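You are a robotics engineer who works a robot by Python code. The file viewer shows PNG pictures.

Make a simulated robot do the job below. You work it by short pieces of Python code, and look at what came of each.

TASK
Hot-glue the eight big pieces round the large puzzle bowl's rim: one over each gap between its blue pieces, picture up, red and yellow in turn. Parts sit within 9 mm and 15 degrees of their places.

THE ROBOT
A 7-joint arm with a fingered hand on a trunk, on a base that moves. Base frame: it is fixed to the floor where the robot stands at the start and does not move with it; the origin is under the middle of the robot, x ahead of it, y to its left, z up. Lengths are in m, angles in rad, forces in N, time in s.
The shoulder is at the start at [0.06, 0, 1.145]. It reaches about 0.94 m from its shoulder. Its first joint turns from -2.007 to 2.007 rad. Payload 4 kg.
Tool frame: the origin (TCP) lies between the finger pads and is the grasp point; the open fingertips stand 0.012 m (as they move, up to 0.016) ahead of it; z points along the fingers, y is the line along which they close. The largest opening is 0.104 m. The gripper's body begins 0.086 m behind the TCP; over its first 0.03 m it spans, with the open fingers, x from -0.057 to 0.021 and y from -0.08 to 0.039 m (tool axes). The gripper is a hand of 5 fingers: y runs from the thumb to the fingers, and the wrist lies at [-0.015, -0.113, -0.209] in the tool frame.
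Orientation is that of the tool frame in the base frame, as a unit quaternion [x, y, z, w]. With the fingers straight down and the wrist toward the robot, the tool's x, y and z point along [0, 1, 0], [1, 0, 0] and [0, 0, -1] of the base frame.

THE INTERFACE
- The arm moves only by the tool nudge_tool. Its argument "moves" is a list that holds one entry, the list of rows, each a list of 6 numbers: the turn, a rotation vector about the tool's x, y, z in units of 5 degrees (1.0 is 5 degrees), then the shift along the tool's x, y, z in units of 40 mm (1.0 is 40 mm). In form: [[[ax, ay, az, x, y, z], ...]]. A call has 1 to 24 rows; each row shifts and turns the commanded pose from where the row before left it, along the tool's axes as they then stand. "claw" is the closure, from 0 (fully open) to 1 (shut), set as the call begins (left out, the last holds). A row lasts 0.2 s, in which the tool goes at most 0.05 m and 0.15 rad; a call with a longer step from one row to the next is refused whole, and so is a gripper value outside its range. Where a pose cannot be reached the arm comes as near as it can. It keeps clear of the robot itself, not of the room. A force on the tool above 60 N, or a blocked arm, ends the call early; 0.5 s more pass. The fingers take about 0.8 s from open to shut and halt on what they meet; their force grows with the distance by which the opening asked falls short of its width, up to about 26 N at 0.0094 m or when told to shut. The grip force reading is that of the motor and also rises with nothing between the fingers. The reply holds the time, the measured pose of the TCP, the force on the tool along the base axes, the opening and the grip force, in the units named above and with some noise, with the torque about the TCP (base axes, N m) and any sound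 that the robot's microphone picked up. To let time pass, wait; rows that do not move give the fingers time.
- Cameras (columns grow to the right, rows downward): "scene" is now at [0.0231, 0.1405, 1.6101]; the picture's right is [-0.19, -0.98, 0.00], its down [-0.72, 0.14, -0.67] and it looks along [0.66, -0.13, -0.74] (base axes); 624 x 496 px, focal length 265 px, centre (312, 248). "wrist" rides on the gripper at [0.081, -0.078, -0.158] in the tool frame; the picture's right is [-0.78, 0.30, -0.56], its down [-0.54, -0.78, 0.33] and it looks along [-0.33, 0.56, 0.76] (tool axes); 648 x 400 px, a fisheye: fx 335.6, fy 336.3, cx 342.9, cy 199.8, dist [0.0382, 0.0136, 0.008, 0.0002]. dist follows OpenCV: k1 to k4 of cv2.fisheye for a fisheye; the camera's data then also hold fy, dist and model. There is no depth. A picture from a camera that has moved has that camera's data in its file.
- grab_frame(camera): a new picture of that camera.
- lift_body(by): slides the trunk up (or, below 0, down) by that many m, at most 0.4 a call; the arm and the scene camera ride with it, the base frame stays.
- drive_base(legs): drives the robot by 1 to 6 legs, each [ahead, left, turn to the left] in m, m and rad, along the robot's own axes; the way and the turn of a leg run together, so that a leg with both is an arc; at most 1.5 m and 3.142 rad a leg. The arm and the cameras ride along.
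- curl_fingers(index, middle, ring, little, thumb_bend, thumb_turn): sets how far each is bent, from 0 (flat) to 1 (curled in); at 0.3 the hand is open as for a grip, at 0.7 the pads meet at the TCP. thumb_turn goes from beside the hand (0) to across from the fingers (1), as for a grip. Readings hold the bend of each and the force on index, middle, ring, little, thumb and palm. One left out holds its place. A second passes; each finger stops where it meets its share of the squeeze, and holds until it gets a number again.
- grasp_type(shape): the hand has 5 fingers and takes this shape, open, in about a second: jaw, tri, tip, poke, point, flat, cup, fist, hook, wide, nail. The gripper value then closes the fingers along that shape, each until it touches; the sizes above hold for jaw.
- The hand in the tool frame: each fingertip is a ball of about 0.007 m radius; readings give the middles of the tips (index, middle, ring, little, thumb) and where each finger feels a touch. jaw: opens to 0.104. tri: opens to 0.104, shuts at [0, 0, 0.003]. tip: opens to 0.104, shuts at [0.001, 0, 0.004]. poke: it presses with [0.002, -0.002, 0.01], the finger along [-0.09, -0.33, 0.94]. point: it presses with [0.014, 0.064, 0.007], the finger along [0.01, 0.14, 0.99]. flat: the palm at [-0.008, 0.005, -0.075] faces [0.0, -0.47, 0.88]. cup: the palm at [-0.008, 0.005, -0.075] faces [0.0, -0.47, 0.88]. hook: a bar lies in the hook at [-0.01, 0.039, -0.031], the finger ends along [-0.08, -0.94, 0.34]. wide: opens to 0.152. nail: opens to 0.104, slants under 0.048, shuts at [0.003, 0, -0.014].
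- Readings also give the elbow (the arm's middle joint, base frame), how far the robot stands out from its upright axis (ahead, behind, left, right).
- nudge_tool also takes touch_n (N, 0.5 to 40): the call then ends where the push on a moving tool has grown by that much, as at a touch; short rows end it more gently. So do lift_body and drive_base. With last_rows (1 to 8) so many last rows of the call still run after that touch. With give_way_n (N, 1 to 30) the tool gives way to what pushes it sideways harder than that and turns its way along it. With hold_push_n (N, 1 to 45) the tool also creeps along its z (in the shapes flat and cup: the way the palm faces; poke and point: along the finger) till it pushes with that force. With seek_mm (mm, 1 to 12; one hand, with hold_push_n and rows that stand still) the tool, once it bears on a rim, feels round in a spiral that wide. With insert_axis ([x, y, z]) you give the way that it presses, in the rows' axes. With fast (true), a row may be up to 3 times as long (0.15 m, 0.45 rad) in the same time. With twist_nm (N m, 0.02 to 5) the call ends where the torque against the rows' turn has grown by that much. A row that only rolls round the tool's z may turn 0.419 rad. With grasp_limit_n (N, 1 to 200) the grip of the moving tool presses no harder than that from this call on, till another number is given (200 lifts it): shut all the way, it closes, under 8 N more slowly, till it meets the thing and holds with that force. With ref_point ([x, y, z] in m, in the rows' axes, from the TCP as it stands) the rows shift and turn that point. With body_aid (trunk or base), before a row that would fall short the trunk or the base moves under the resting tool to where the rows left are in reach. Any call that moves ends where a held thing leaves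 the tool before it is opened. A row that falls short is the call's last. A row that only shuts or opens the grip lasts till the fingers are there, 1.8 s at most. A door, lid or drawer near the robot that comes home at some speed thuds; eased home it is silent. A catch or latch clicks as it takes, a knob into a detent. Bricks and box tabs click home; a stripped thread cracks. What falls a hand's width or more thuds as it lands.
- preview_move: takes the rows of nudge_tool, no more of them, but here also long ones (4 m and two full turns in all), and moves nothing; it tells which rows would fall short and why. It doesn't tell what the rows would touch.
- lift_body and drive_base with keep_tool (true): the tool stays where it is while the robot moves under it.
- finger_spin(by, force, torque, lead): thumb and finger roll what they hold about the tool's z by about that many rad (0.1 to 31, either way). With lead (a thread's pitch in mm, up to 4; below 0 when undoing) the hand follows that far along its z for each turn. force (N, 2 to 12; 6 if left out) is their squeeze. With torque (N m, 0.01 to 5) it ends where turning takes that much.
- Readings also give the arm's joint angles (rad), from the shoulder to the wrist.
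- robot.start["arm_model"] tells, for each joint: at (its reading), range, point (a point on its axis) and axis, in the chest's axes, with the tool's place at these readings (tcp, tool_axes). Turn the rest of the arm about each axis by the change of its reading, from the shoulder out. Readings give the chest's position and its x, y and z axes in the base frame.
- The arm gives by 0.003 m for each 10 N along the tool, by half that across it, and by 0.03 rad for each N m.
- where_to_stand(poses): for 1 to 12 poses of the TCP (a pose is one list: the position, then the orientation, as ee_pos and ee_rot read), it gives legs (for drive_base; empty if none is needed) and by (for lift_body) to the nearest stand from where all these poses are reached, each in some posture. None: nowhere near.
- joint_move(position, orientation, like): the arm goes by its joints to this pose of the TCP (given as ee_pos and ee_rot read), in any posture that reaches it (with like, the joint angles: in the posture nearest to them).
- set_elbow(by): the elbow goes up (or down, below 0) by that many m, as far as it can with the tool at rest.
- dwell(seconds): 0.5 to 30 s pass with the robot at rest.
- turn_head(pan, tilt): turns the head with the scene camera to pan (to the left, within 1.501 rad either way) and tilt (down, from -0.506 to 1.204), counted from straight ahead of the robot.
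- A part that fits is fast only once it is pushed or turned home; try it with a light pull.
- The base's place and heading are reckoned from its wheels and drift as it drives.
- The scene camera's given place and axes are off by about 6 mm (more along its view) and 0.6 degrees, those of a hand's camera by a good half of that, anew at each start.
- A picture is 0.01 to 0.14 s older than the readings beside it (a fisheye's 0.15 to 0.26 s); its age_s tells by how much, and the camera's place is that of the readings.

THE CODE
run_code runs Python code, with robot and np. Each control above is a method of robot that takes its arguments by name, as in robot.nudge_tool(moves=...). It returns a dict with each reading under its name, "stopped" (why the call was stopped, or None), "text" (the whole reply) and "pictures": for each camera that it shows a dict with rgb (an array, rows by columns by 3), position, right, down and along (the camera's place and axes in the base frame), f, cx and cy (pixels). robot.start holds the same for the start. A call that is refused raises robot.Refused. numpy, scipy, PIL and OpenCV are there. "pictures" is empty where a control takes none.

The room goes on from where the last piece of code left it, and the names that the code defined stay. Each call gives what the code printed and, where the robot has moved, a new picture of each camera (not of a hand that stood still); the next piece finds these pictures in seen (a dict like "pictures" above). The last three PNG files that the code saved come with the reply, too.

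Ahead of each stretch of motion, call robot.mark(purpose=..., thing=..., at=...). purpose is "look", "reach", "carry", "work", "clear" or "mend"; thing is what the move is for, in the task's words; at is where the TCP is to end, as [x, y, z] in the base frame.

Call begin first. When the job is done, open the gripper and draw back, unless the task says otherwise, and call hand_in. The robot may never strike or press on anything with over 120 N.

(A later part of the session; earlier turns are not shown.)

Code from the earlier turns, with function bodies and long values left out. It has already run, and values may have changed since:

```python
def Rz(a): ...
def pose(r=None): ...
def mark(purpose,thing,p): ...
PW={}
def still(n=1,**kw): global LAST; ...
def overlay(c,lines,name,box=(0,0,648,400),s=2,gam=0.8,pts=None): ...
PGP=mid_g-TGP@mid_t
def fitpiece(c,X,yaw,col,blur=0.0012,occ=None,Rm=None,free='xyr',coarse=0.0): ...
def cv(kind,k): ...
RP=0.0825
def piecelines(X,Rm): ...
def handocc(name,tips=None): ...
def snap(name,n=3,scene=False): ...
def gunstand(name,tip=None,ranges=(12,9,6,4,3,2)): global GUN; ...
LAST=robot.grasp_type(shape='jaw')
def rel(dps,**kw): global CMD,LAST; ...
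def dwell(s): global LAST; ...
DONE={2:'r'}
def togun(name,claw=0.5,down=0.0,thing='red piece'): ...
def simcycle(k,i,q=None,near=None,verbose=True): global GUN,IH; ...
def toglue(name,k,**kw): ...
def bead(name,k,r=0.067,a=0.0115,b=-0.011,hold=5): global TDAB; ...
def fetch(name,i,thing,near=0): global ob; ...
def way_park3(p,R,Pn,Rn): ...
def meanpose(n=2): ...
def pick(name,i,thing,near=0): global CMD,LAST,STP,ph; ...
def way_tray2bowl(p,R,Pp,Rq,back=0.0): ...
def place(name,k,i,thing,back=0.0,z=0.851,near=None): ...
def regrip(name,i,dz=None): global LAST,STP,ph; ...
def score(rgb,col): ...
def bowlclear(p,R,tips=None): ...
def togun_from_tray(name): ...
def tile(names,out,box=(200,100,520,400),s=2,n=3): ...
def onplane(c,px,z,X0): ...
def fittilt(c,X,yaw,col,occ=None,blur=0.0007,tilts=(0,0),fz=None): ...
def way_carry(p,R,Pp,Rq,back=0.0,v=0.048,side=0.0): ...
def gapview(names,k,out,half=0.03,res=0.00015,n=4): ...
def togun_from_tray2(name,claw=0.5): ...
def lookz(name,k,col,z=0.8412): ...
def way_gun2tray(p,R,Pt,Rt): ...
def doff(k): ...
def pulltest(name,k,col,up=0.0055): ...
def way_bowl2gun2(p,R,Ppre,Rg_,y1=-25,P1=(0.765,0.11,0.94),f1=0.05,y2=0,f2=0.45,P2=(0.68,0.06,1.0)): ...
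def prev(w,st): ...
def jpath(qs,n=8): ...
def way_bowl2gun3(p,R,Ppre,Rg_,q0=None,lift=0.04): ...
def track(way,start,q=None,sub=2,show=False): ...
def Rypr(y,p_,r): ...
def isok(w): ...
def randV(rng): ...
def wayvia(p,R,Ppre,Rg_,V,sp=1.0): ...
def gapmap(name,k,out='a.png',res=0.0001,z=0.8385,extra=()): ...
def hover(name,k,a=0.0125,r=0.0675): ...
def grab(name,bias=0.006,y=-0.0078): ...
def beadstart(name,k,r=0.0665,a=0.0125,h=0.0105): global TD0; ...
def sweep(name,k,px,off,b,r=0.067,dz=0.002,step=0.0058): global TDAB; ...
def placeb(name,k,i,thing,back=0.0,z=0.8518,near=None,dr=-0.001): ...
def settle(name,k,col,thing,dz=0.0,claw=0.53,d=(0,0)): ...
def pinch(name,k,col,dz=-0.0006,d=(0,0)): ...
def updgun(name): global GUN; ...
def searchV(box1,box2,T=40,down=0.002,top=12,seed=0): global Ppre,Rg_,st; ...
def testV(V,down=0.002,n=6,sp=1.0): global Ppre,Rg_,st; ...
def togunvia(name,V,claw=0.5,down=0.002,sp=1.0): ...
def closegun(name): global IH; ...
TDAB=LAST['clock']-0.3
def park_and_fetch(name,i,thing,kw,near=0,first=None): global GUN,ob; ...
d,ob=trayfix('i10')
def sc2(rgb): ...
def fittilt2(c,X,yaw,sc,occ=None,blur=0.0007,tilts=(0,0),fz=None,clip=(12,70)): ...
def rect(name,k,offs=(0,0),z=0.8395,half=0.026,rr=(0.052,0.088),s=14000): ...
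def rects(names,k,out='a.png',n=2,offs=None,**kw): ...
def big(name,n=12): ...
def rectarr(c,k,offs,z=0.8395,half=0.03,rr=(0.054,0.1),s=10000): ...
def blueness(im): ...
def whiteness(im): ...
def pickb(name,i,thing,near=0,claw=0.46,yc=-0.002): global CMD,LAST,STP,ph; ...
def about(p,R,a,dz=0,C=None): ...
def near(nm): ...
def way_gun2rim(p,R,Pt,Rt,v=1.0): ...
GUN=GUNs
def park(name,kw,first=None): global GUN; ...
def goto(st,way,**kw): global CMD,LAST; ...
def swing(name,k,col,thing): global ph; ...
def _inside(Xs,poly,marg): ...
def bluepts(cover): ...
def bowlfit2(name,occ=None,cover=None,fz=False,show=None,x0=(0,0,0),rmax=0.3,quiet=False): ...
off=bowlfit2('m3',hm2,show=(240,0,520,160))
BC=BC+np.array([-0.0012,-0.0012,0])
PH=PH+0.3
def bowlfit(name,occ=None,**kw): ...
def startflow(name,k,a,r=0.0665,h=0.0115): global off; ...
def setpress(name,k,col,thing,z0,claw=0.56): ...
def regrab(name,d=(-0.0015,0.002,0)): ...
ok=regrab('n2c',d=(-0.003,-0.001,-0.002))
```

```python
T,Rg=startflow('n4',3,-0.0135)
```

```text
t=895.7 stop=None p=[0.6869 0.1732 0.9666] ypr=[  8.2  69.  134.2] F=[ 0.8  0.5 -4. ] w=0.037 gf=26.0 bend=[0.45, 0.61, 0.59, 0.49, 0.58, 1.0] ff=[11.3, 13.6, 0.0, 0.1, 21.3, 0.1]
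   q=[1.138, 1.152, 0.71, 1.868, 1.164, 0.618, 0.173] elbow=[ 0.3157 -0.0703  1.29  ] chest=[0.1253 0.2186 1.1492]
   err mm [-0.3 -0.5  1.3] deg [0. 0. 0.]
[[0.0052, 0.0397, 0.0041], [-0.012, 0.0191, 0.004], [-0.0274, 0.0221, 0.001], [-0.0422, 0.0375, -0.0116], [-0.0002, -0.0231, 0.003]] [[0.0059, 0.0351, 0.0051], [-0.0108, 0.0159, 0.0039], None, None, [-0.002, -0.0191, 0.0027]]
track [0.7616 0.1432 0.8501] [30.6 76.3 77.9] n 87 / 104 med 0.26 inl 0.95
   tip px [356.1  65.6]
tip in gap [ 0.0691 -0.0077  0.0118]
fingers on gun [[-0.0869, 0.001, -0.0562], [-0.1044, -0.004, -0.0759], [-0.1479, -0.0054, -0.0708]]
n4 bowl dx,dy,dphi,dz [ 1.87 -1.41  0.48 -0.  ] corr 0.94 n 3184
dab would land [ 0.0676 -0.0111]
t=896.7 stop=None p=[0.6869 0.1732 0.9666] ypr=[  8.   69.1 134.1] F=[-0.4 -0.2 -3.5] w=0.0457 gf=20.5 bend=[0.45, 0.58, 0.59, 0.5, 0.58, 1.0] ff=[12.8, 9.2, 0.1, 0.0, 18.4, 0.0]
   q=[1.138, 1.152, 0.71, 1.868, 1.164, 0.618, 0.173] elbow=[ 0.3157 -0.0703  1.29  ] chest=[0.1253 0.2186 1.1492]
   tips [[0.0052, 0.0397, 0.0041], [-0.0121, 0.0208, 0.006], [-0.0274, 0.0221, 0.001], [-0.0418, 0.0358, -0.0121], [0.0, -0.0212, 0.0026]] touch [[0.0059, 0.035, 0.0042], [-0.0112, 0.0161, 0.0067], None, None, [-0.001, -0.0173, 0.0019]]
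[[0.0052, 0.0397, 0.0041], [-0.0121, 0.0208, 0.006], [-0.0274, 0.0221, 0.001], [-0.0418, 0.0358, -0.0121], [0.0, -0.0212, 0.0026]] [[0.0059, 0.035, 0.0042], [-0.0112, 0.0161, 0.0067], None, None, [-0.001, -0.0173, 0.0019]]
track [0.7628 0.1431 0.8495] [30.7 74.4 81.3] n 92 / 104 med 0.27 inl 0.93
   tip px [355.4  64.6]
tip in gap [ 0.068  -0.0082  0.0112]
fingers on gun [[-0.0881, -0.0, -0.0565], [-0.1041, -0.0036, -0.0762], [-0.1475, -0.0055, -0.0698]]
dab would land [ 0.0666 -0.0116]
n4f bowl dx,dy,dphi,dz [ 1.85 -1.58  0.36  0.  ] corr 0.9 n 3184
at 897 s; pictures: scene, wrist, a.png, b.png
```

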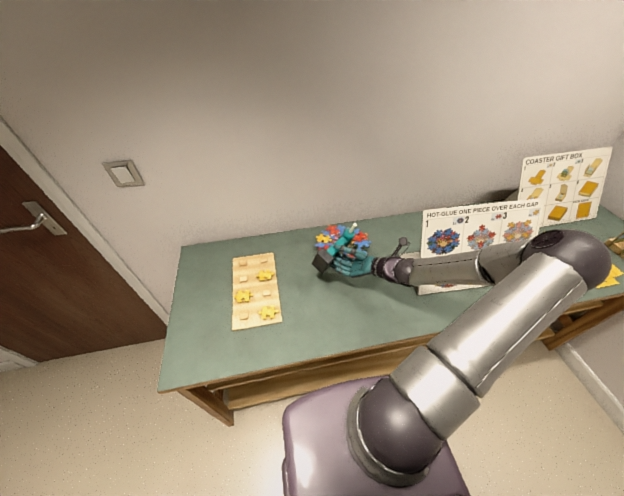

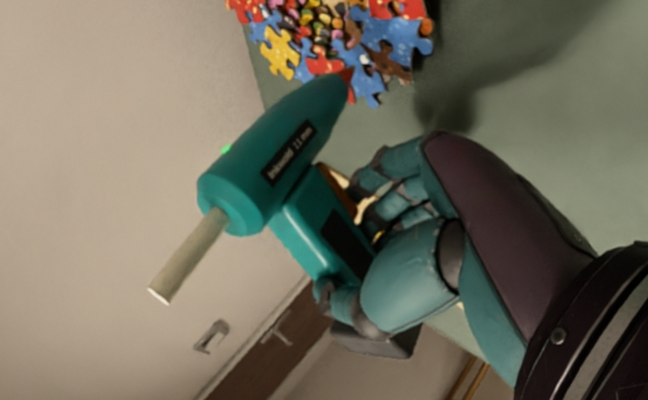

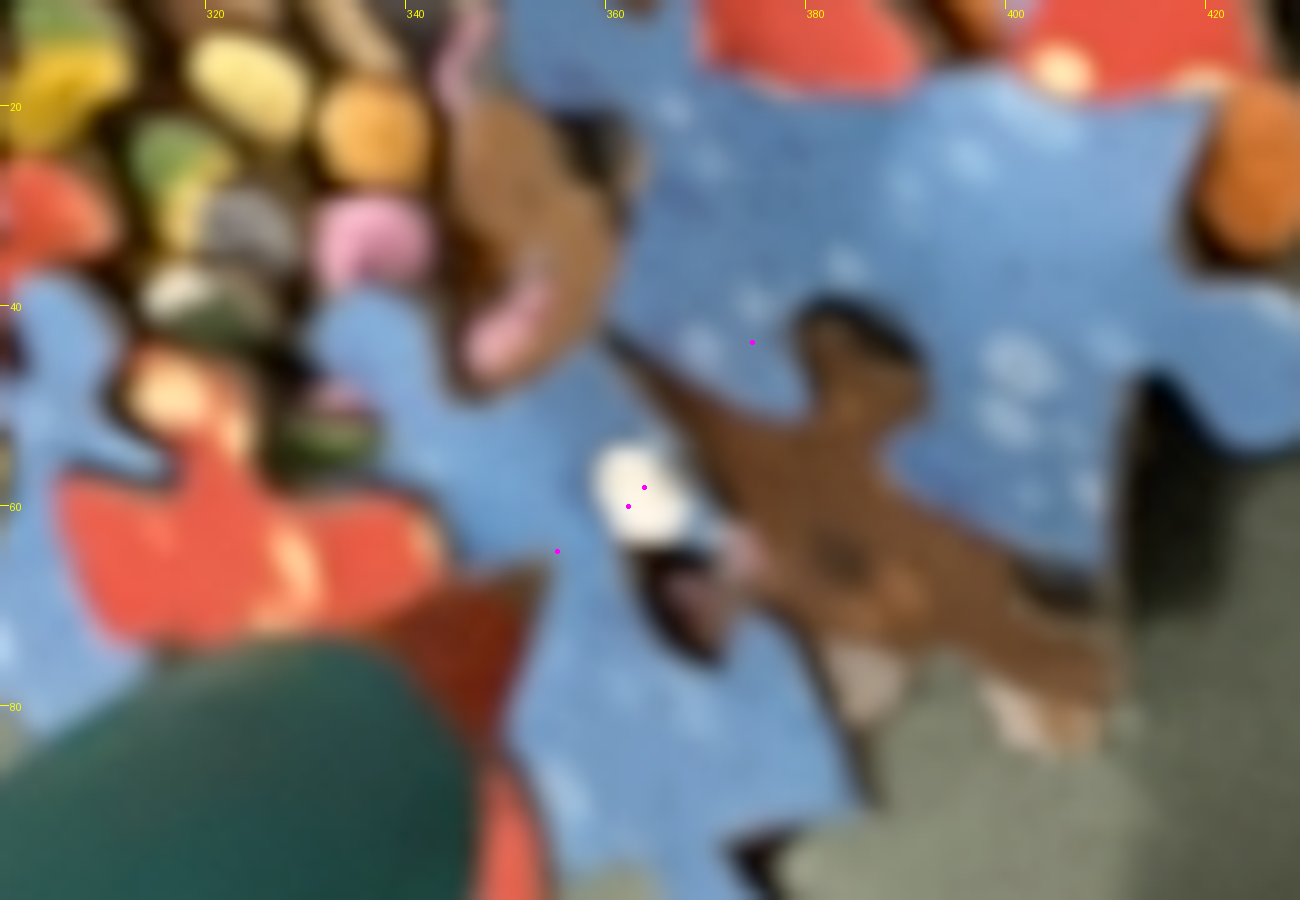

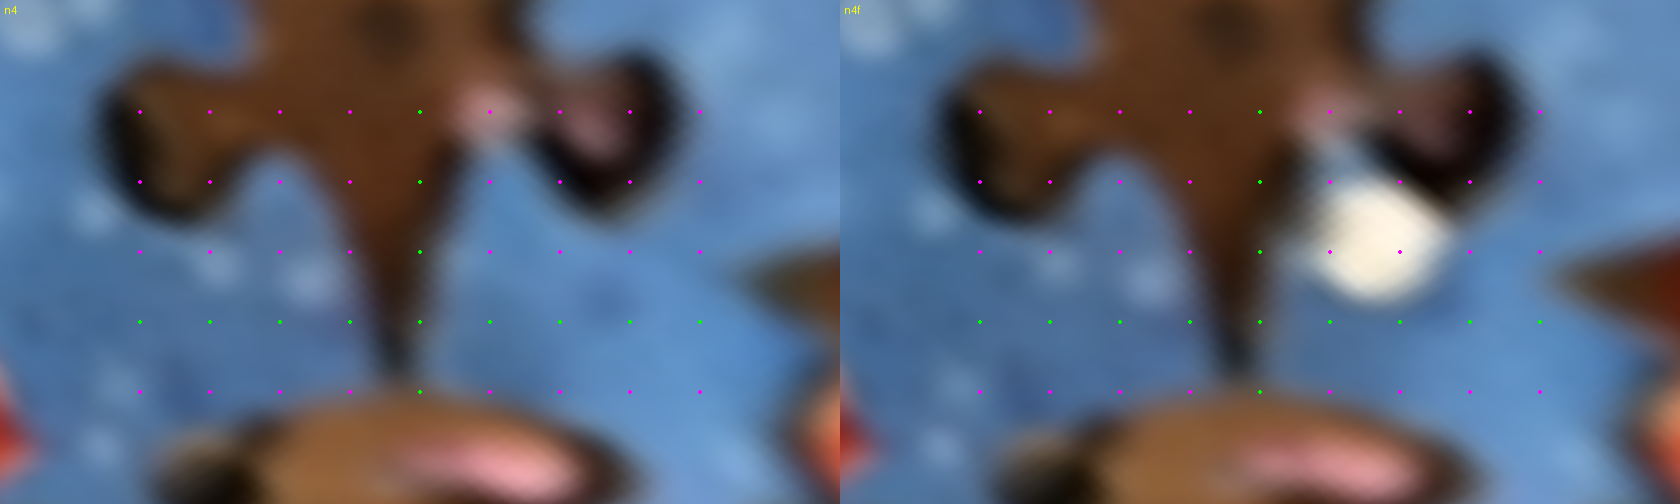

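```python
T,Rg=sweep('n4f',3,(363.5,58.8),off,0.0165,r=0.0668,dz=0.001,step=0.0043)
rects(['n4f','n4fs'],3,out='b.png',half=0.03,offs=[off,off])
if LAST['finger forces'][0]>12 and not LAST['stopped']:
    ok=park('n5',dict(grasp_limit_n=14))
    if ok: ok=fetch('n5',7,'yellow piece'); print(ok,ob)
    if ok: overlay(cv('W','n5b'),[piecelines(ob[i][0],Rz(ob[i][1])) for i in ob],'a.png',box=(200,60,500,360),s=3)
```

```text
first dab [ 0.0708 -0.0078]
t=898.2 stop=None p=[0.6778 0.1505 0.9676] ypr=[  8.   69.2 134.2] F=[ 0.6  0.7 -3.2] w=0.0456 gf=20.1 bend=[0.45, 0.58, 0.59, 0.5, 0.58, 1.0] ff=[12.9, 9.3, 0.0, 0.0, 18.5, 0.0]
   q=[1.162, 1.131, 0.67, 1.848, 1.112, 0.681, 0.216] elbow=[ 0.3078 -0.0744  1.2964] chest=[0.1252 0.2185 1.1492]
[[0.0052, 0.0397, 0.0041], [-0.0121, 0.0208, 0.006], [-0.0274, 0.0221, 0.001], [-0.0418, 0.0358, -0.0121], [0.0, -0.0212, 0.0026]] [[0.0061, 0.0347, 0.0039], [-0.0109, 0.0155, 0.007], None, None, [-0.0009, -0.0174, 0.0016]]
track [0.7538 0.1203 0.8498] [31.8 73.5 83.7] n 90 / 104 med 0.26 inl 0.96
   tip px [355.6  64.8]
tip in gap [0.0644 0.016  0.0116]
fingers on gun [[-0.088, -0.0, -0.0564], [-0.1041, -0.0038, -0.0761], [-0.1474, -0.0049, -0.0698]]
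   rows 11 {'table': (21, 8), 'bowl': (31, 3)} ik 0.0002 dq [0.4 0.4 0.2 0.2 0.7 0.2 1.4] q [ 1.61  1.5   0.7   1.83  0.48  0.89 -1.31]
t=901.0 stop=None p=[0.5024 0.1418 0.8761] ypr=[ 3.2 -7.6 73.1] F=[-0.3  0.4 -3.7] w=0.0487 gf=14.5 bend=[0.42, 0.57, 0.59, 0.5, 0.58, 1.0] ff=[8.5, 6.1, 0.0, 0.1, 14.5, 0.1]
   q=[1.6, 1.508, 0.705, 1.817, 0.478, 0.899, -1.307] elbow=[ 0.1718 -0.13    1.173 ] chest=[0.1256 0.217  1.1477]
   err mm [ 1.2 -0.4  1.5] deg [ 0.18  0.03 -0.05]
   rows 11 fast took 2.8
track [0.6304 0.1487 0.9399] [2.5 0.6 3.3] n 92 / 104 med 0.24 inl 0.96
   tip px [356.6  63.3]
base corners z [0.801  0.8037 0.8    0.8028]
t=905.0 stop=None p=[0.5897 0.4213 0.8469] ypr=[-6.1 -0.1  0.1] F=[-0.4  0.2  0.4] w=0.1033 gf=0.1 bend=[0.3, 0.3, 0.3, 0.3, 0.3, 0.97] ff=[0.0, 0.0, 0.0, 0.0, 0.0, 0.0]
   q=[-0.248, 0.848, 0.407, 2.056, 1.103, -0.696, -0.653] elbow=[0.4407 0.2855 1.3787] chest=[0.1254 0.22   1.1476]
   err mm [ 0.2  2.9 -3.1] deg [ 0.09 -0.07  0.12]
   rows 14 fast took 4.0
t=905.9 stop=None p=[0.5889 0.4208 0.8486] ypr=[-6.1 -0.1  0.1] F=[ 0.7 -0.1 -0.3] w=0.1028 gf=0.0 bend=[0.31, 0.3, 0.93, 0.92, 0.3, 0.97] ff=[0.0, 0.0, 0.0, 0.0, 0.0, 0.0]
   q=[-0.246, 0.846, 0.407, 2.058, 1.101, -0.695, -0.653] elbow=[0.4393 0.2813 1.3817] chest=[0.1254 0.22   1.1476]
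{3: ([5.5, -1.0], np.float64(-2.2), np.float64(0.82)), 4: ([3.5, -0.3], np.float64(-0.6), np.float64(0.81)), 7: ([3.8, -0.2], np.float64(-0.4), np.float64(0.88))} offset [ 3.502  -0.195   0.6255] rms 0.6
age 7.999999999999886
True {3: (array([0.7469, 0.4184, 0.8159]), np.float64(88.50818088401981), np.float64(0.8210824081530855), np.float64(1.0)), 4: (array([0.6698, 0.499 , 0.8159]), np.float64(86.18647984793456), np.float64(0.814166222703685), np.float64(1.0)), 7: (array([0.5903, 0.4185, 0.8159]), np.float64(83.35913971593145), np.float64(0.882957953522085), np.float64(0.948495090938355))}
at 906 s; pictures: scene, wrist, b.png, a.png
```

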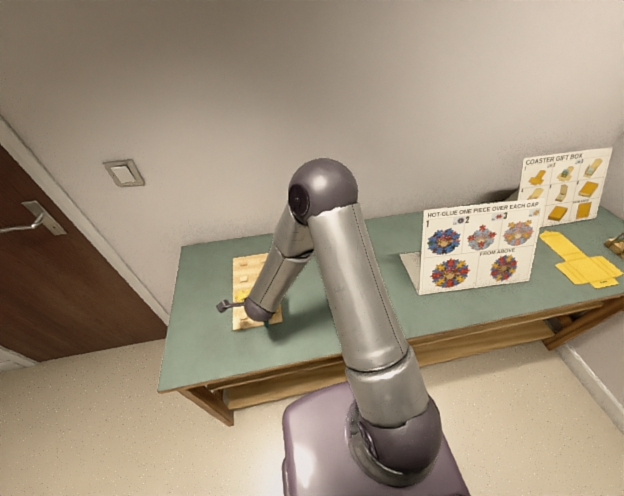

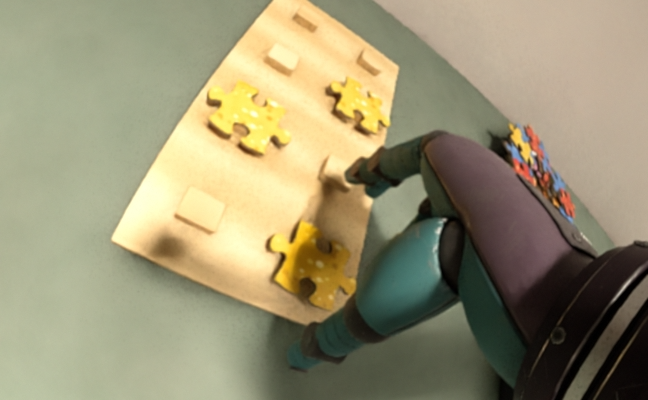

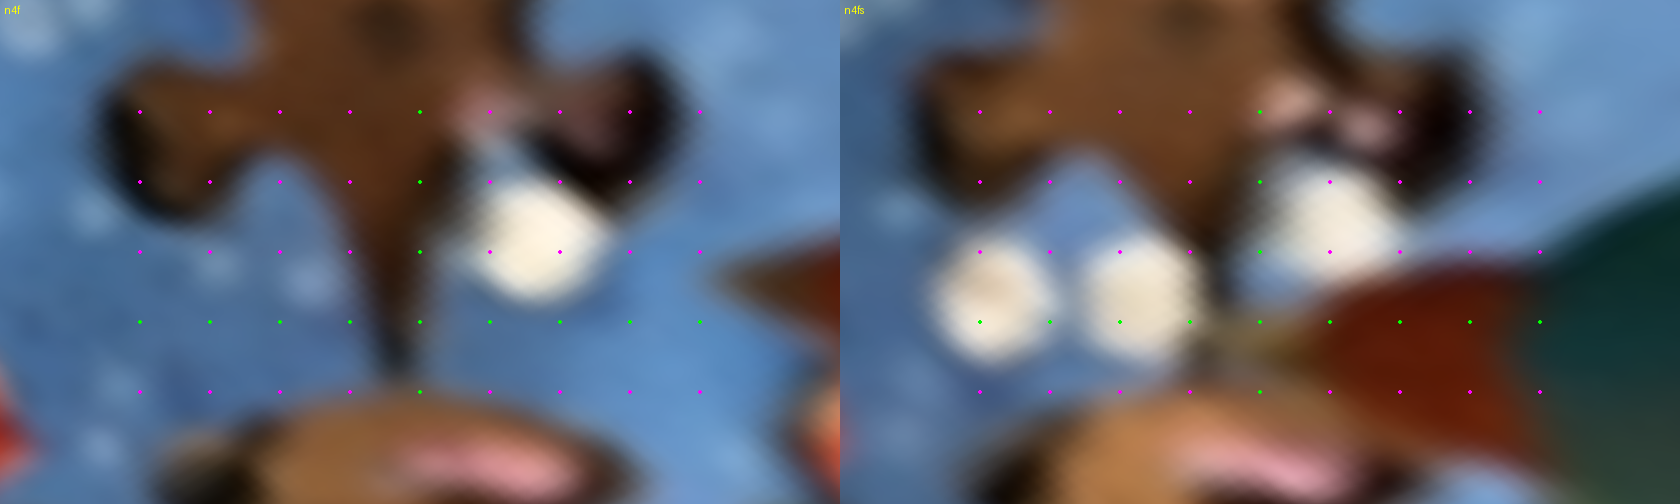

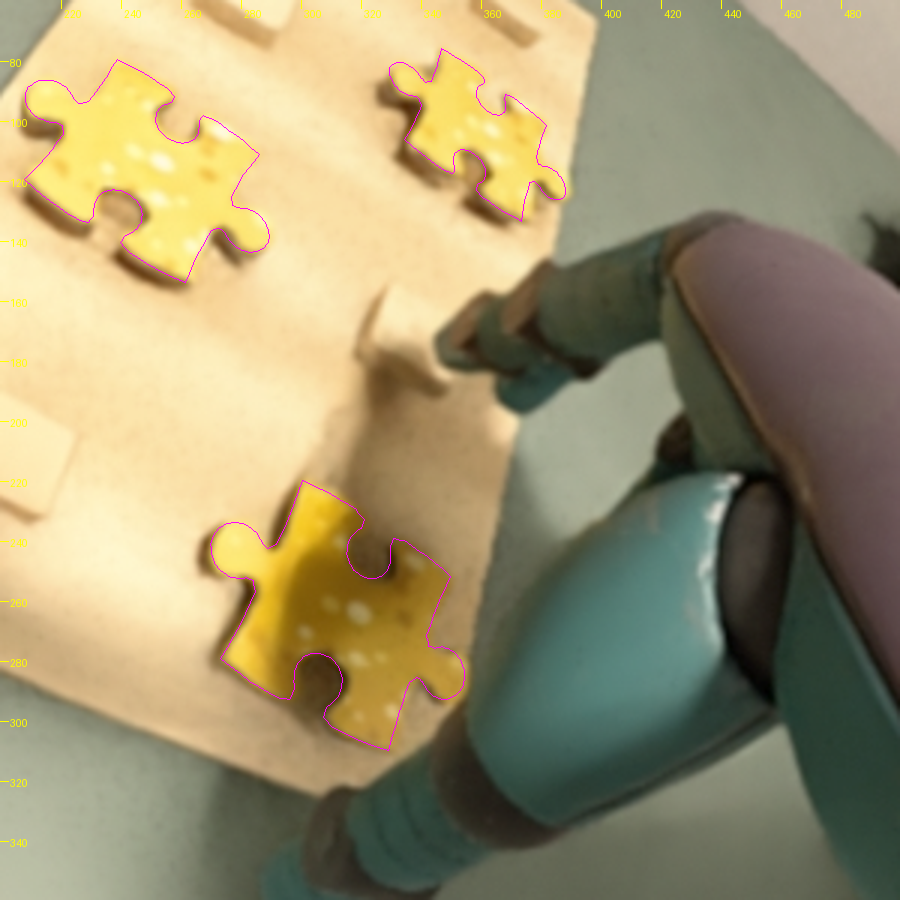

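```python
ok=pickb('n6',7,'yellow piece'); print(ok)
if ok: r=placeb('n7',3,7,'yellow piece',dr=-0.0005)
```

```text
t=907.2 stop=None p=[0.591  0.4176 0.8218] ypr=[-6.6  0.1  0.1] F=[ 0.6  0.3 -0.1] w=0.0529 gf=0.1 bend=[0.5, 0.5, 0.95, 0.96, 0.49, 1.0] ff=[0.1, 0.0, 0.1, 0.1, 0.0, 0.1]
   q=[-0.246, 0.93, 0.389, 2.03, 1.025, -0.723, -0.588] elbow=[0.4605 0.2869 1.3566] chest=[0.1254 0.22   1.1476]
   err mm [-0.3 -1.2  0.8] deg [0.07 0.09 0.04]
   err avg [ 0.2 -1.8  1.2] [[0.0085, 0.0336, 0.0035], [-0.0089, 0.0332, 0.0043], [-0.025, -0.007, -0.0568], [-0.0357, -0.0085, -0.0624], [0.0001, -0.0335, 0.0034]] None
t=908.6 stop=None p=[0.5897 0.418  0.8214] ypr=[-6.6  0.1  0.1] F=[ 0.5 -0.5 -0.1] w=0.0401 gf=7.6 bend=[0.55, 0.54, 0.99, 1.0, 0.54, 1.0] ff=[3.2, 3.4, 0.0, 0.0, 7.3, 0.0]
   q=[-0.248, 0.934, 0.391, 2.032, 1.021, -0.726, -0.583] elbow=[0.4573 0.284  1.3559] chest=[0.1254 0.22   1.1476]
[[0.0083, 0.0259, 0.004], [-0.0077, 0.0266, 0.0035], [-0.0254, -0.0078, -0.0611], [-0.0355, -0.0071, -0.067], [0.0003, -0.0279, 0.0034]] [[0.0084, 0.0203, 0.0041], [-0.009, 0.0215, 0.0038], None, None, [-0.0005, -0.0238, 0.0031]]
in hand [ 0.0024 -0.0026  0.0013] -2.5 0.89 0.54
z 0.8212556375568916 age 10.699999999999932
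True
   rows 10 {'table': (40, 9), 'tray': (32, 2), 'bowl': (-5, 9), 'gun': (57, 5)} ik 0.0002 dq [1.8 0.8 0.9 1.2 2.1 1.7 1.1] q [ 0.77  1.23  0.76  1.32 -0.12  0.65 -1.4 ]
t=911.2 stop=None p=[0.7513 0.1422 0.851 ] ypr=[57.2 -0.  -0.1] F=[-0.3  0.3  2. ] w=0.0395 gf=6.6 bend=[0.55, 0.55, 1.0, 1.0, 0.53, 1.0] ff=[3.1, 5.7, 0.0, 0.1, 7.2, 0.0]
   q=[0.771, 1.232, 0.757, 1.316, -0.103, 0.646, -1.414] elbow=[ 0.4191 -0.0087  1.2638] chest=[0.1262 0.2197 1.148 ]
   err mm [ 1.3 -1.6 -0.8] rows 10 took 2.6
[[0.0083, 0.0259, 0.004], [-0.0077, 0.0266, 0.0035], [-0.0249, -0.0053, -0.0646], [-0.0371, -0.0059, -0.0719], [0.0003, -0.0279, 0.0034]] [[0.0084, 0.0214, 0.0038], [-0.0097, 0.025, 0.0054], None, None, [-0.0001, -0.0241, 0.0031]]
ring offsets []
piece in gap [0.08   0.0004] 2.0 [0.94 0.61] uv err [ 0.002  -0.0016]
z 0.8512162328812982 age 13.299999999999955
at 911 s; pictures: scene, wrist, a.png
```

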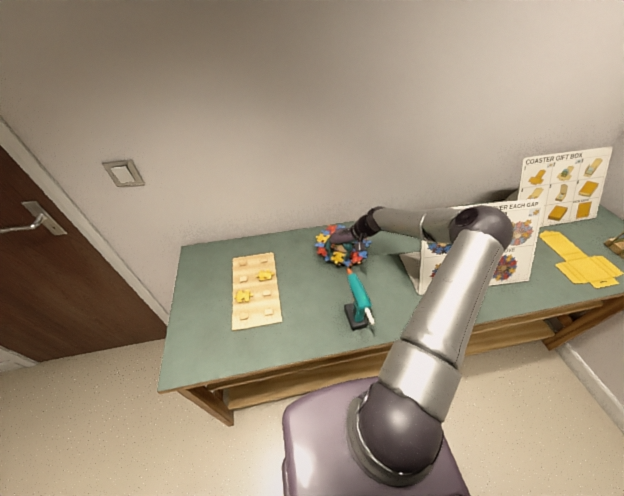

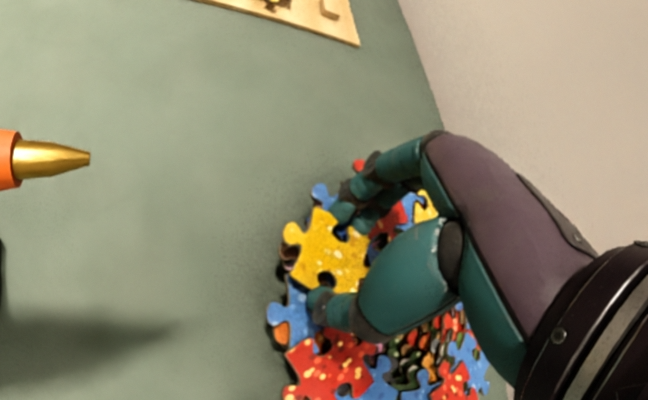

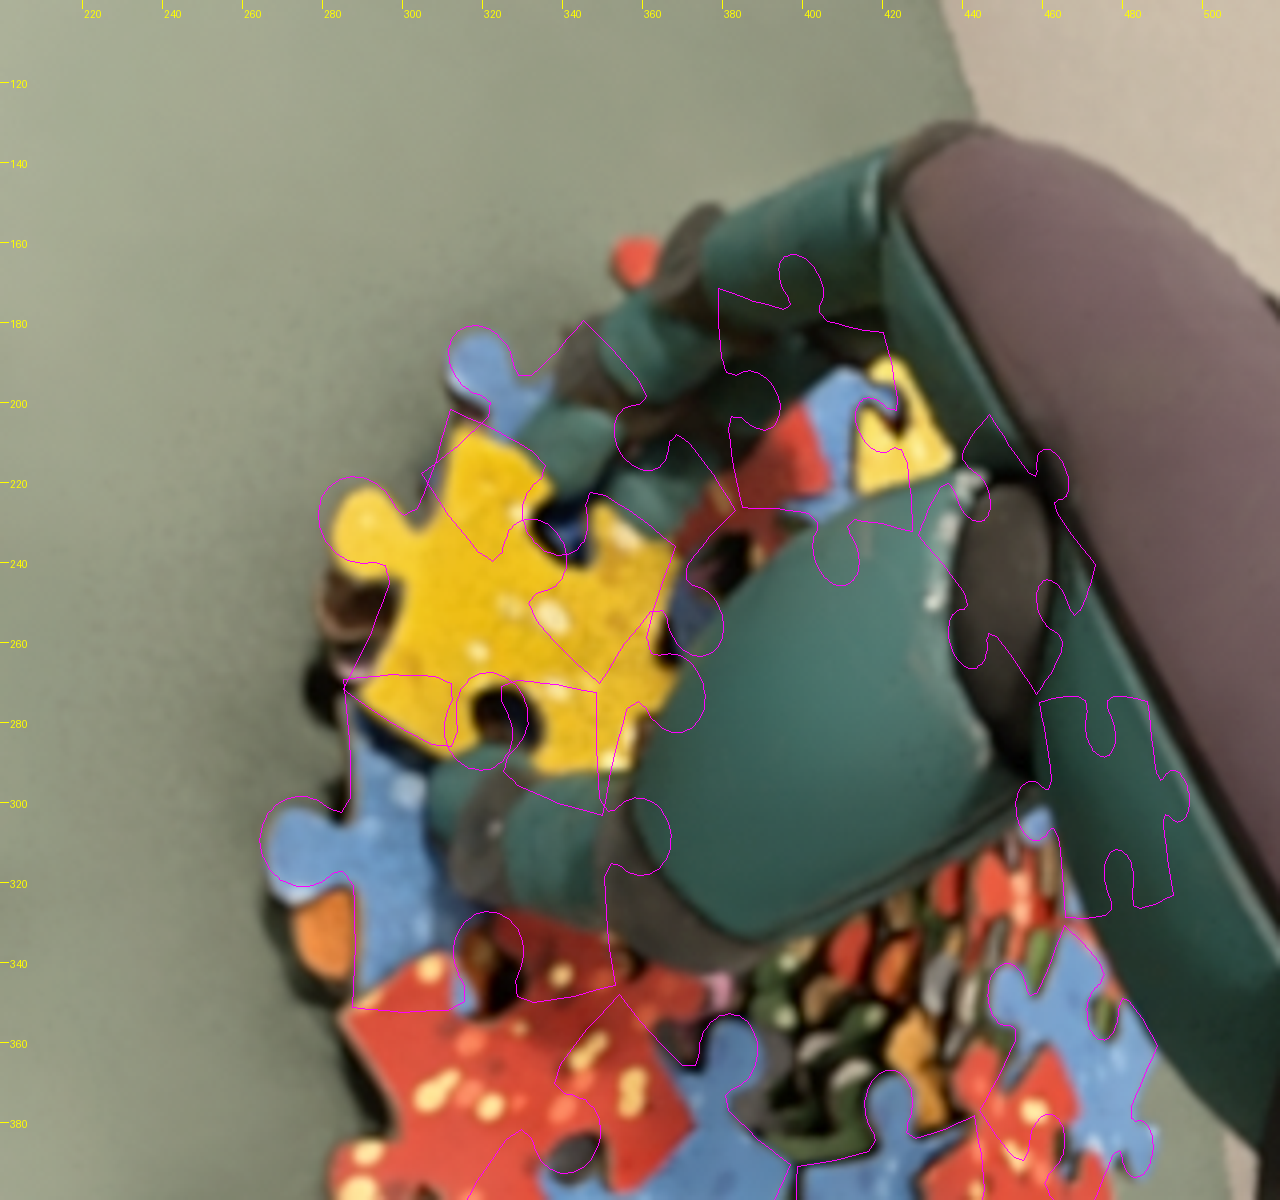

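```python
d=Rz(PH+135)@[0.002,0,0.0009]
mark('carry','yellow piece',pose()[0]+d)
rel([d]); print(LAST['fingertips'],LAST.get('touch'))
r=setpress('n8',3,'y','yellow piece',0.8518)
```

```text
t=911.9 stop=None p=[0.7493 0.1428 0.8506] ypr=[57.2  0.1 -0.2] F=[ 0.1 -1.1 -0.6] w=0.0399 gf=7.4 bend=[0.56, 0.55, 1.0, 1.0, 0.55, 1.0] ff=[3.1, 3.4, 0.1, 0.0, 7.0, 0.0]
   q=[0.773, 1.227, 0.757, 1.326, -0.101, 0.639, -1.412] elbow=[ 0.4195 -0.0115  1.2665] chest=[0.1266 0.2196 1.1479]
[[0.009, 0.0255, 0.0039], [-0.0088, 0.0275, 0.003], [-0.0248, -0.0045, -0.0654], [-0.0371, -0.0059, -0.0719], [0.0006, -0.0292, 0.0031]] [[0.0094, 0.0214, 0.0044], [-0.0077, 0.0213, 0.0031], None, None, [-0.0003, -0.0244, 0.0026]]
t=913.8 stop=None p=[0.7488 0.1427 0.8536] ypr=[57.7  0.1 -0. ] F=[-1.1 -0.   0.5] w=0.0451 gf=0.0 bend=[0.52, 0.53, 0.95, 0.97, 0.54, 1.0] ff=[0.0, 0.0, 0.1, 0.0, 0.1, 0.0]
   q=[0.773, 1.227, 0.759, 1.323, -0.103, 0.651, -1.415] elbow=[ 0.4195 -0.0115  1.2665] chest=[0.1266 0.2196 1.1479]
age 15.899999999999864 [[0.0088, 0.0304, 0.0039], [-0.0088, 0.0291, 0.0043], [-0.0251, -0.0066, -0.0558], [-0.0359, -0.008, -0.0622], [-0.0005, -0.0308, 0.0025]]
ring offsets []
piece in gap [0.0807 0.0005] 1.1 [0.94 0.76] uv err [ 0.0014 -0.0013]
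in tool [ 0.0026 -0.0025  0.012 ]
t=915.5 stop=None p=[0.7483 0.1433 0.8521] ypr=[57.7  0.1 -0. ] F=[-0.5  1.5  2.2] w=0.025 gf=7.3 bend=[0.66, 0.62, 0.97, 0.99, 0.59, 1.0] ff=[1.1, 2.6, 0.0, 0.1, 4.7, 0.0]
   q=[0.771, 1.227, 0.757, 1.326, -0.105, 0.646, -1.415] elbow=[ 0.4206 -0.0143  1.2659] chest=[0.1264 0.2198 1.1479]
age 17.59999999999991 [[0.0081, 0.013, 0.0029], [-0.008, 0.0185, 0.0044], [-0.0246, -0.0072, -0.0592], [-0.0356, -0.0082, -0.0658], [0.0003, -0.0188, 0.003]] [[0.0114, 0.0127, 0.0108], [-0.0051, 0.0149, 0.0117], None, None, [0.0004, -0.021, 0.0109]]
ring offsets []
piece in gap [0.0821 0.005 ] 3.8 [0.93 0.51] uv err [-0.0022 -0.0045]
[0.7489 0.1434 0.8523]
t=916.0 stop=None p=[0.7483 0.1433 0.852 ] ypr=[57.7  0.1 -0.2] F=[1.  0.2 3.3] w=0.0244 gf=7.9 bend=[0.66, 0.62, 1.0, 1.0, 0.59, 1.0] ff=[1.2, 2.6, 0.1, 0.1, 5.3, 0.1]
   q=[0.773, 1.227, 0.757, 1.326, -0.105, 0.646, -1.415] elbow=[ 0.4206 -0.0143  1.2659] chest=[0.1262 0.2198 1.148 ]
age 18.09999999999991
at 916 s; pictures: scene, wrist, a.png
```

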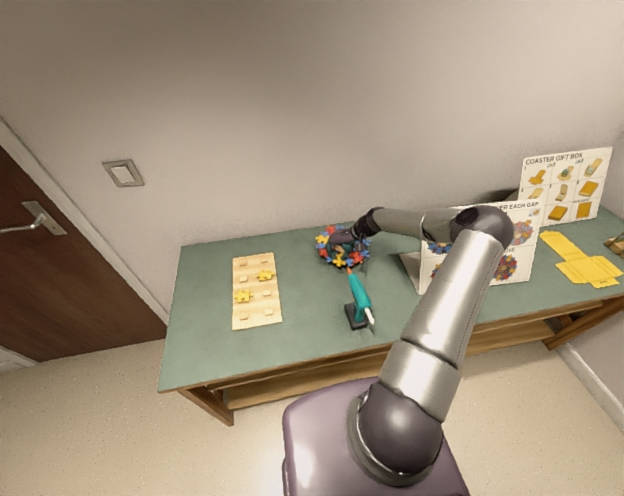

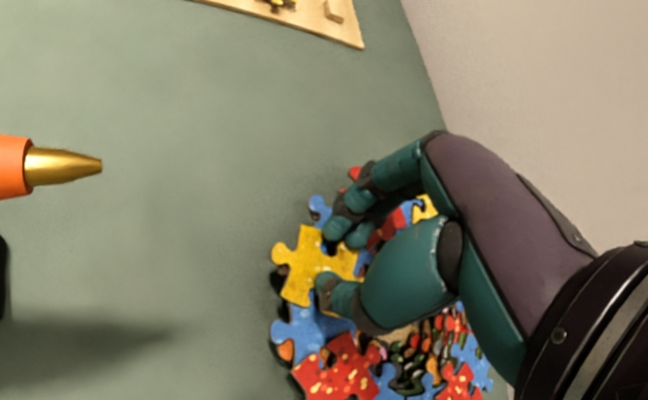

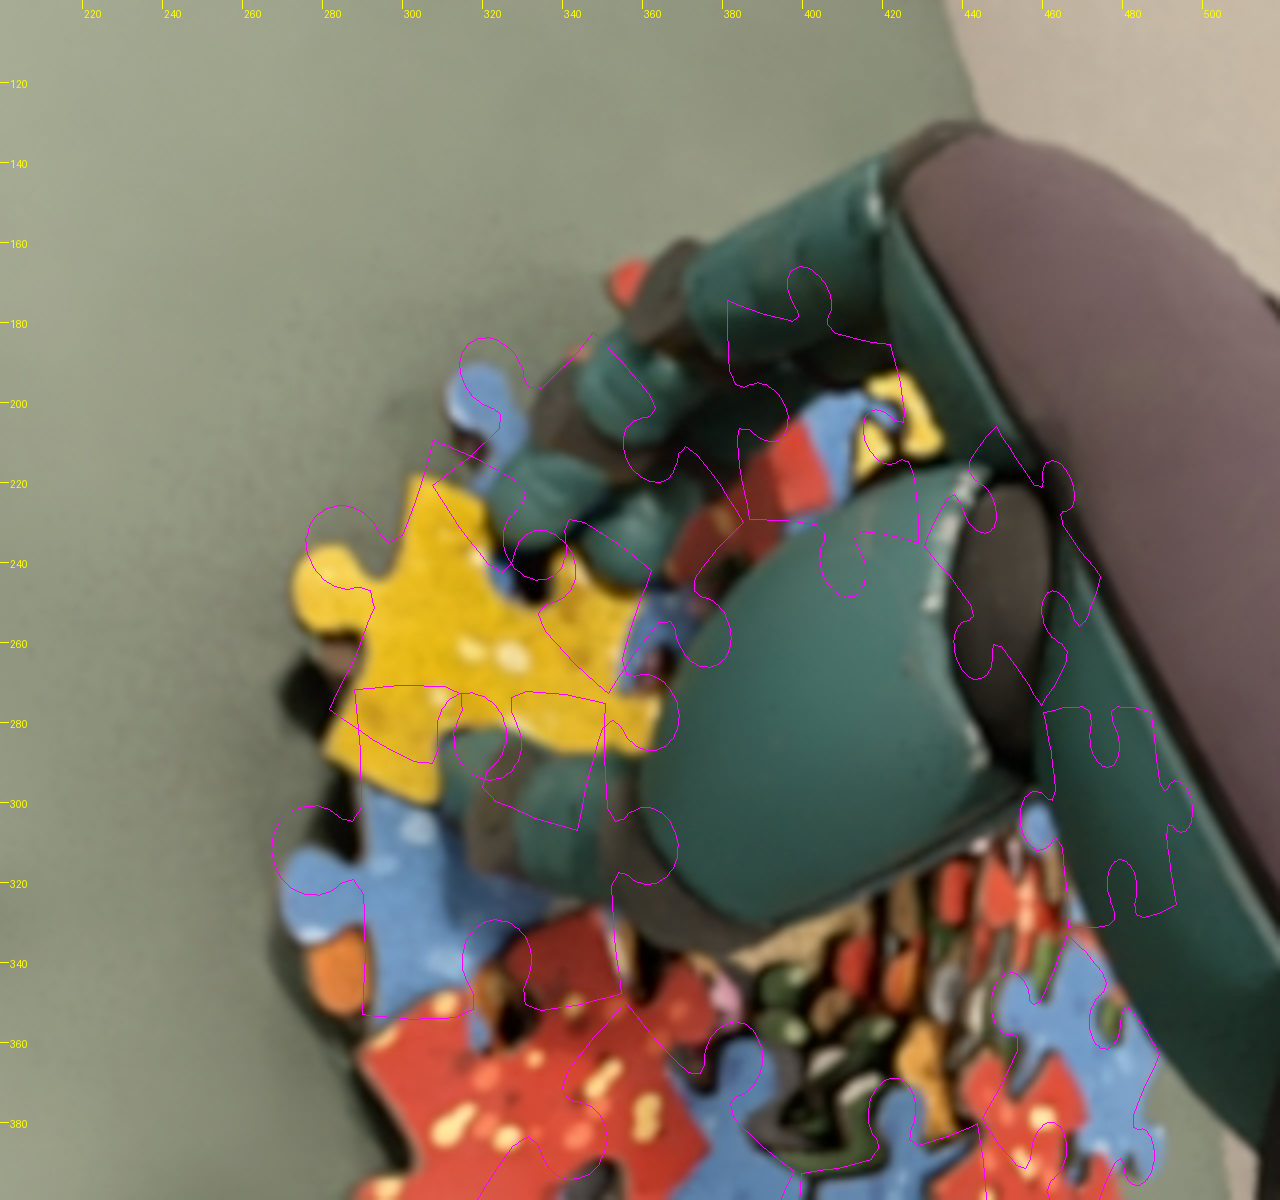

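```python
def relpose(name,k,col,x,z=0.8412,occ=None):
    c=cv('W',name); occ=handocc(name) if occ is None else occ
    C=BC+np.r_[x[:2]*0.001,0]; Rk=Rz(PH+x[2]+45*k); X=np.r_[C[:2],z]+Rk@[RP,0,0]
    r=fitpiece(c,X,PH+x[2]+45*k,col,occ=occ,coarse=0.004,blur=0.0007)
    if r is None: return None
    g=Rk.T@(r[0]-C); print(name,'gap',k,'dr,lat mm',round((g[0]-RP)*1000,1),round(g[1]*1000,1),'dyaw',round(r[1]-PH-x[2]-45*k,1),np.round(r[2:],2)); return g,r
snap('n9',6)
x=bowlfit2('n8',cover=list(DONE)+[3]); relpose('n8',3,'y',x)
x=bowlfit2('n9',cover=list(DONE)+[3],x0=(0,0,3),show=(240,150,520,400)); relpose('n9',3,'y',x); print(LAST['fingertips'],LAST.get('touch'))
```

```text
n8 bowl dx,dy,dphi,dz [ 3.55 -1.26  0.2   0.  ] corr 0.85 n 2535
n8 gap 3 dr,lat mm 1.6 0.6 dyaw 1.3 [0.92 0.5 ]
n9 bowl dx,dy,dphi,dz [ 0.69 -2.69  4.07 -0.  ] corr 0.89 n 2383
n9 gap 3 dr,lat mm 1.9 0.5 dyaw 1.3 [0.84 0.57]
[[0.0081, 0.013, 0.0029], [-0.008, 0.0185, 0.0044], [-0.0254, -0.0052, -0.0647], [-0.0355, -0.0073, -0.0688], [0.0003, -0.0188, 0.003]] [[0.0118, 0.0129, 0.0108], [-0.0051, 0.0157, 0.0112], None, None, [-0.0015, -0.0208, 0.0107]]
at 916 s; pictures: b.png
```

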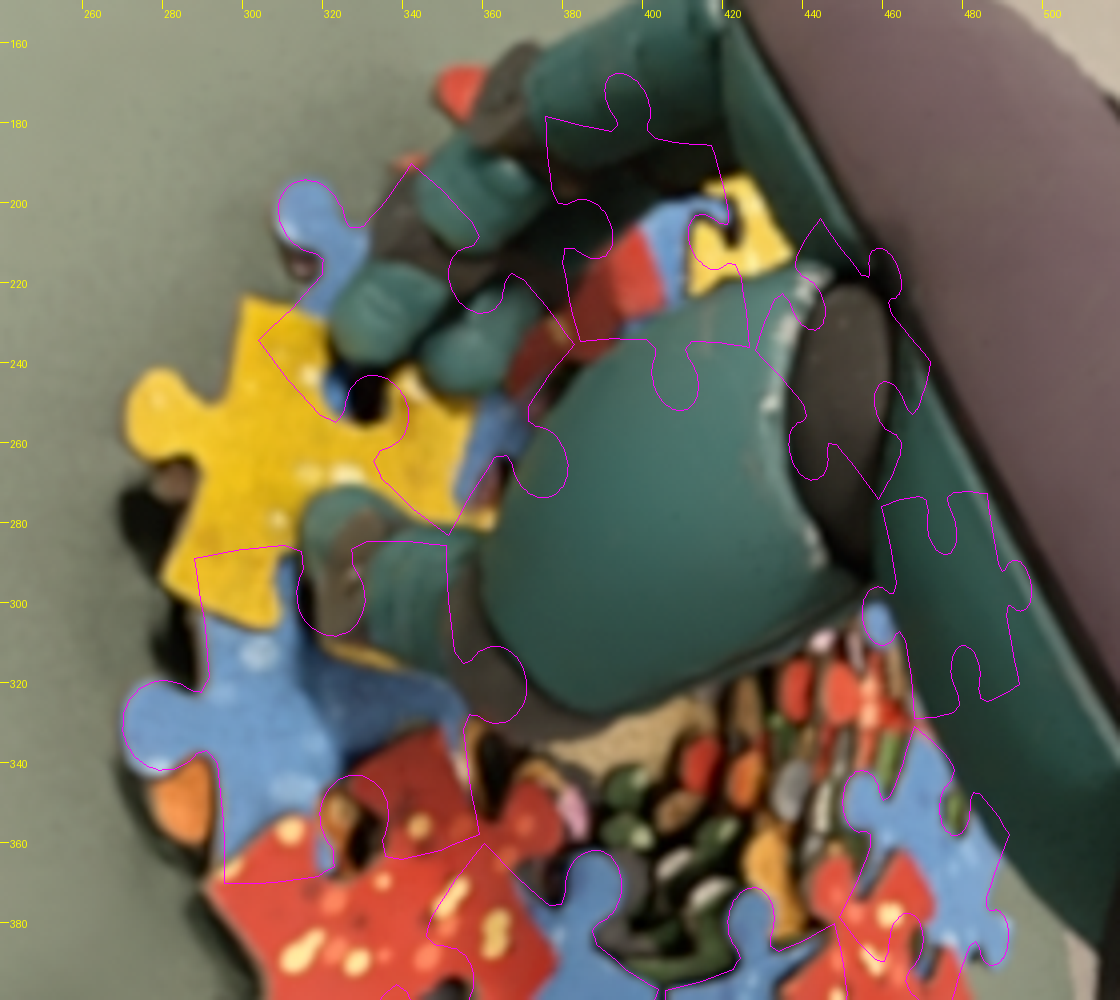

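```python
r_=robot.grab_frame(camera='wrist'); print({k_:r_[k_] for k_ in ('clock','grip_width','finger forces','fingertips','contact_force','ee_pos','touch') if k_ in r_})
wnow=r_.get('grip_width',0.018)
still(1,claw=float(1-(wnow+0.0005)/0.104)); print(LAST['fingertips'],LAST.get('touch'),'age',LAST['clock']-TDAB)
snap('n10',4); x=bowlfit2('n10',cover=list(DONE)+[3],x0=(0,-2,4),show=(240,150,520,400)); relpose('n10',3,'y',x)
```

```text
{}
t=916.8 stop=None p=[0.7484 0.1433 0.8523] ypr=[57.7  0.1 -0. ] F=[1.2 0.2 1.1] w=0.0239 gf=4.9 bend=[0.66, 0.62, 1.0, 1.0, 0.59, 1.0] ff=[0.5, 1.5, 0.0, 0.0, 2.3, 0.0]
   q=[0.773, 1.225, 0.759, 1.326, -0.103, 0.646, -1.415] elbow=[ 0.4217 -0.0145  1.2675] chest=[0.1267 0.2197 1.1479]
[[0.0081, 0.013, 0.0029], [-0.008, 0.0185, 0.0044], [-0.0252, -0.0043, -0.0667], [-0.0374, -0.0063, -0.07], [0.0003, -0.0188, 0.003]] [[0.0121, 0.0131, 0.0109], [-0.0052, 0.0151, 0.0112], None, None, [-0.0004, -0.0213, 0.0103]] age 18.899999999999864
n10 bowl dx,dy,dphi,dz [ 1.02 -2.78  4.08  0.  ] corr 0.86 n 2339
n10 gap 3 dr,lat mm 2.0 0.5 dyaw 1.2 [0.84 0.57]
at 917 s; pictures: scene, wrist, b.png
```

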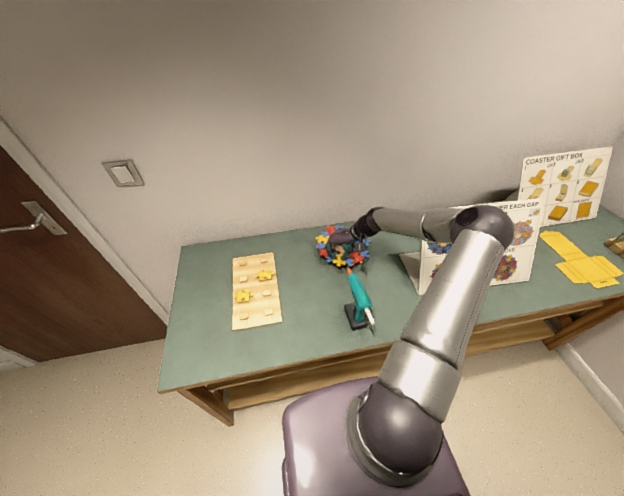

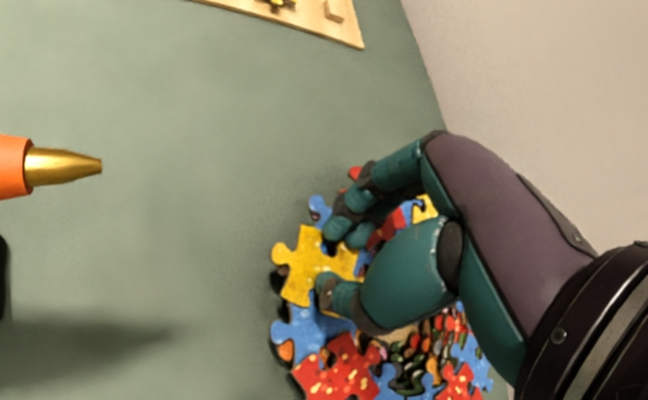

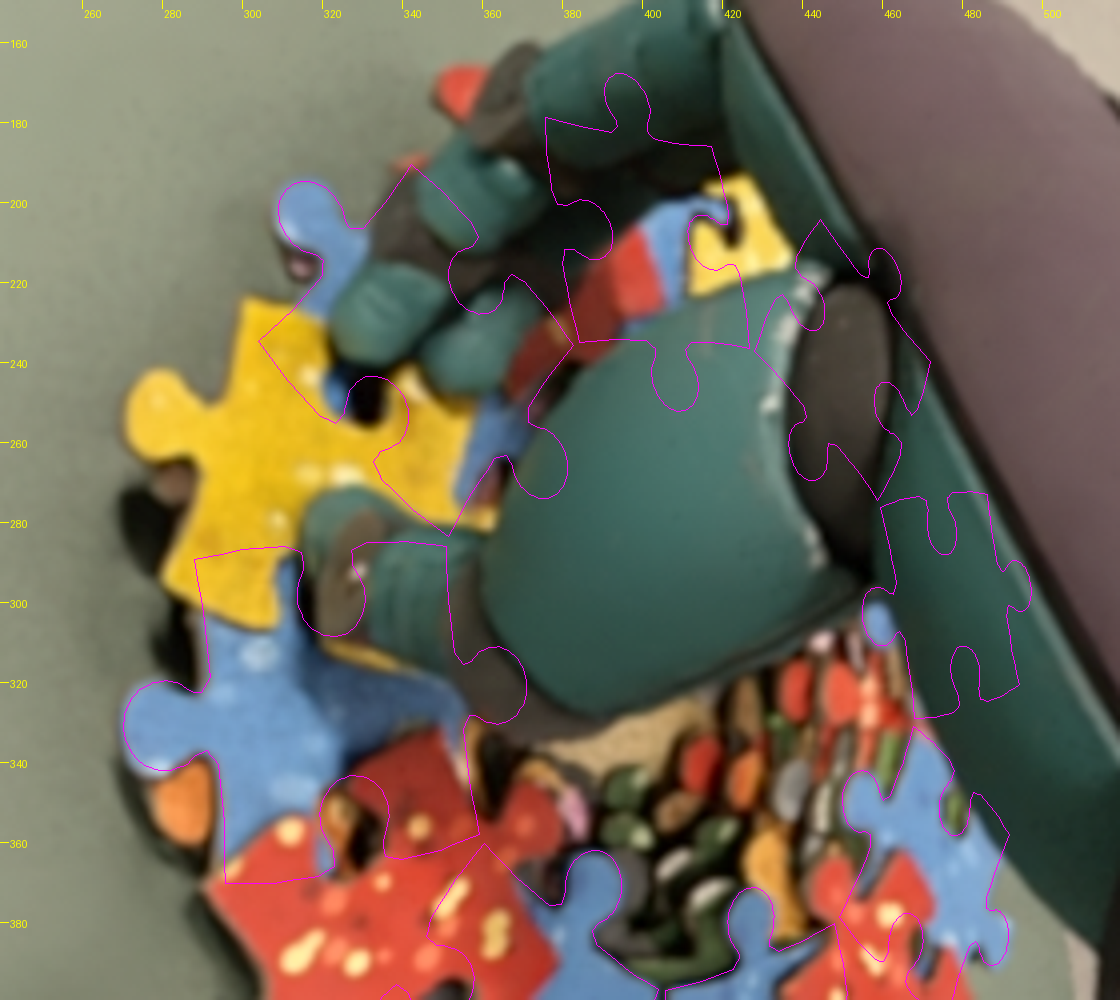

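```python
rel([[0,0,-0.0013]]); print('age',LAST['clock']-TDAB)
dwell(25); print(LAST['fingertips'],LAST.get('touch'))
snap('n11',6); x=bowlfit2('n11',cover=list(DONE)+[3],x0=(0,-2,4),show=(240,150,520,400)); g,r=relpose('n11',3,'y',x); p,R=PW['n11']; print(p,'in tool',R.T@(r[0]-p),r[1])
```

```text
t=917.6 stop=None p=[0.7485 0.1433 0.8521] ypr=[57.7  0.2 -0.1] F=[-0.4  0.4  6.4] w=0.0229 gf=7.5 bend=[0.66, 0.62, 1.0, 1.0, 0.6, 1.0] ff=[1.0, 2.3, 0.0, 0.0, 6.4, 0.0]
   q=[0.77, 1.227, 0.757, 1.325, -0.105, 0.646, -1.414] elbow=[ 0.4189 -0.0119  1.2659] chest=[0.126  0.2197 1.148 ]
age 19.699999999999932
t=942.6 stop=None p=[0.7498 0.1434 0.8509] ypr=[57.6  0.2 -0.1] F=[-1.2  1.1  6.2] w=0.0221 gf=6.8 bend=[0.66, 0.62, 1.0, 1.0, 0.6, 1.0] ff=[1.4, 2.4, 0.1, 0.0, 6.9, 0.1]
   q=[0.77, 1.227, 0.757, 1.323, -0.105, 0.646, -1.414] elbow=[ 0.4196 -0.0106  1.2653] chest=[0.126  0.2197 1.148 ]
[[0.0081, 0.013, 0.0029], [-0.0091, 0.017, 0.0032], [-0.0247, -0.0039, -0.0666], [-0.0374, -0.006, -0.0711], [0.0003, -0.0188, 0.003]] [[0.0121, 0.0134, 0.0108], [-0.0054, 0.0157, 0.0106], None, None, [-0.0023, -0.0204, 0.0108]]
n11 bowl dx,dy,dphi,dz [-1.46 -4.06  3.42  0.  ] corr 0.89 n 2309
n11 gap 3 dr,lat mm 1.7 0.6 dyaw 1.3 [0.85 0.58]
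[0.7483 0.143  0.8512] in tool [ 0.0023 -0.0108  0.0101] 154.7186113684346
at 943 s; pictures: scene, wrist, b.png
```

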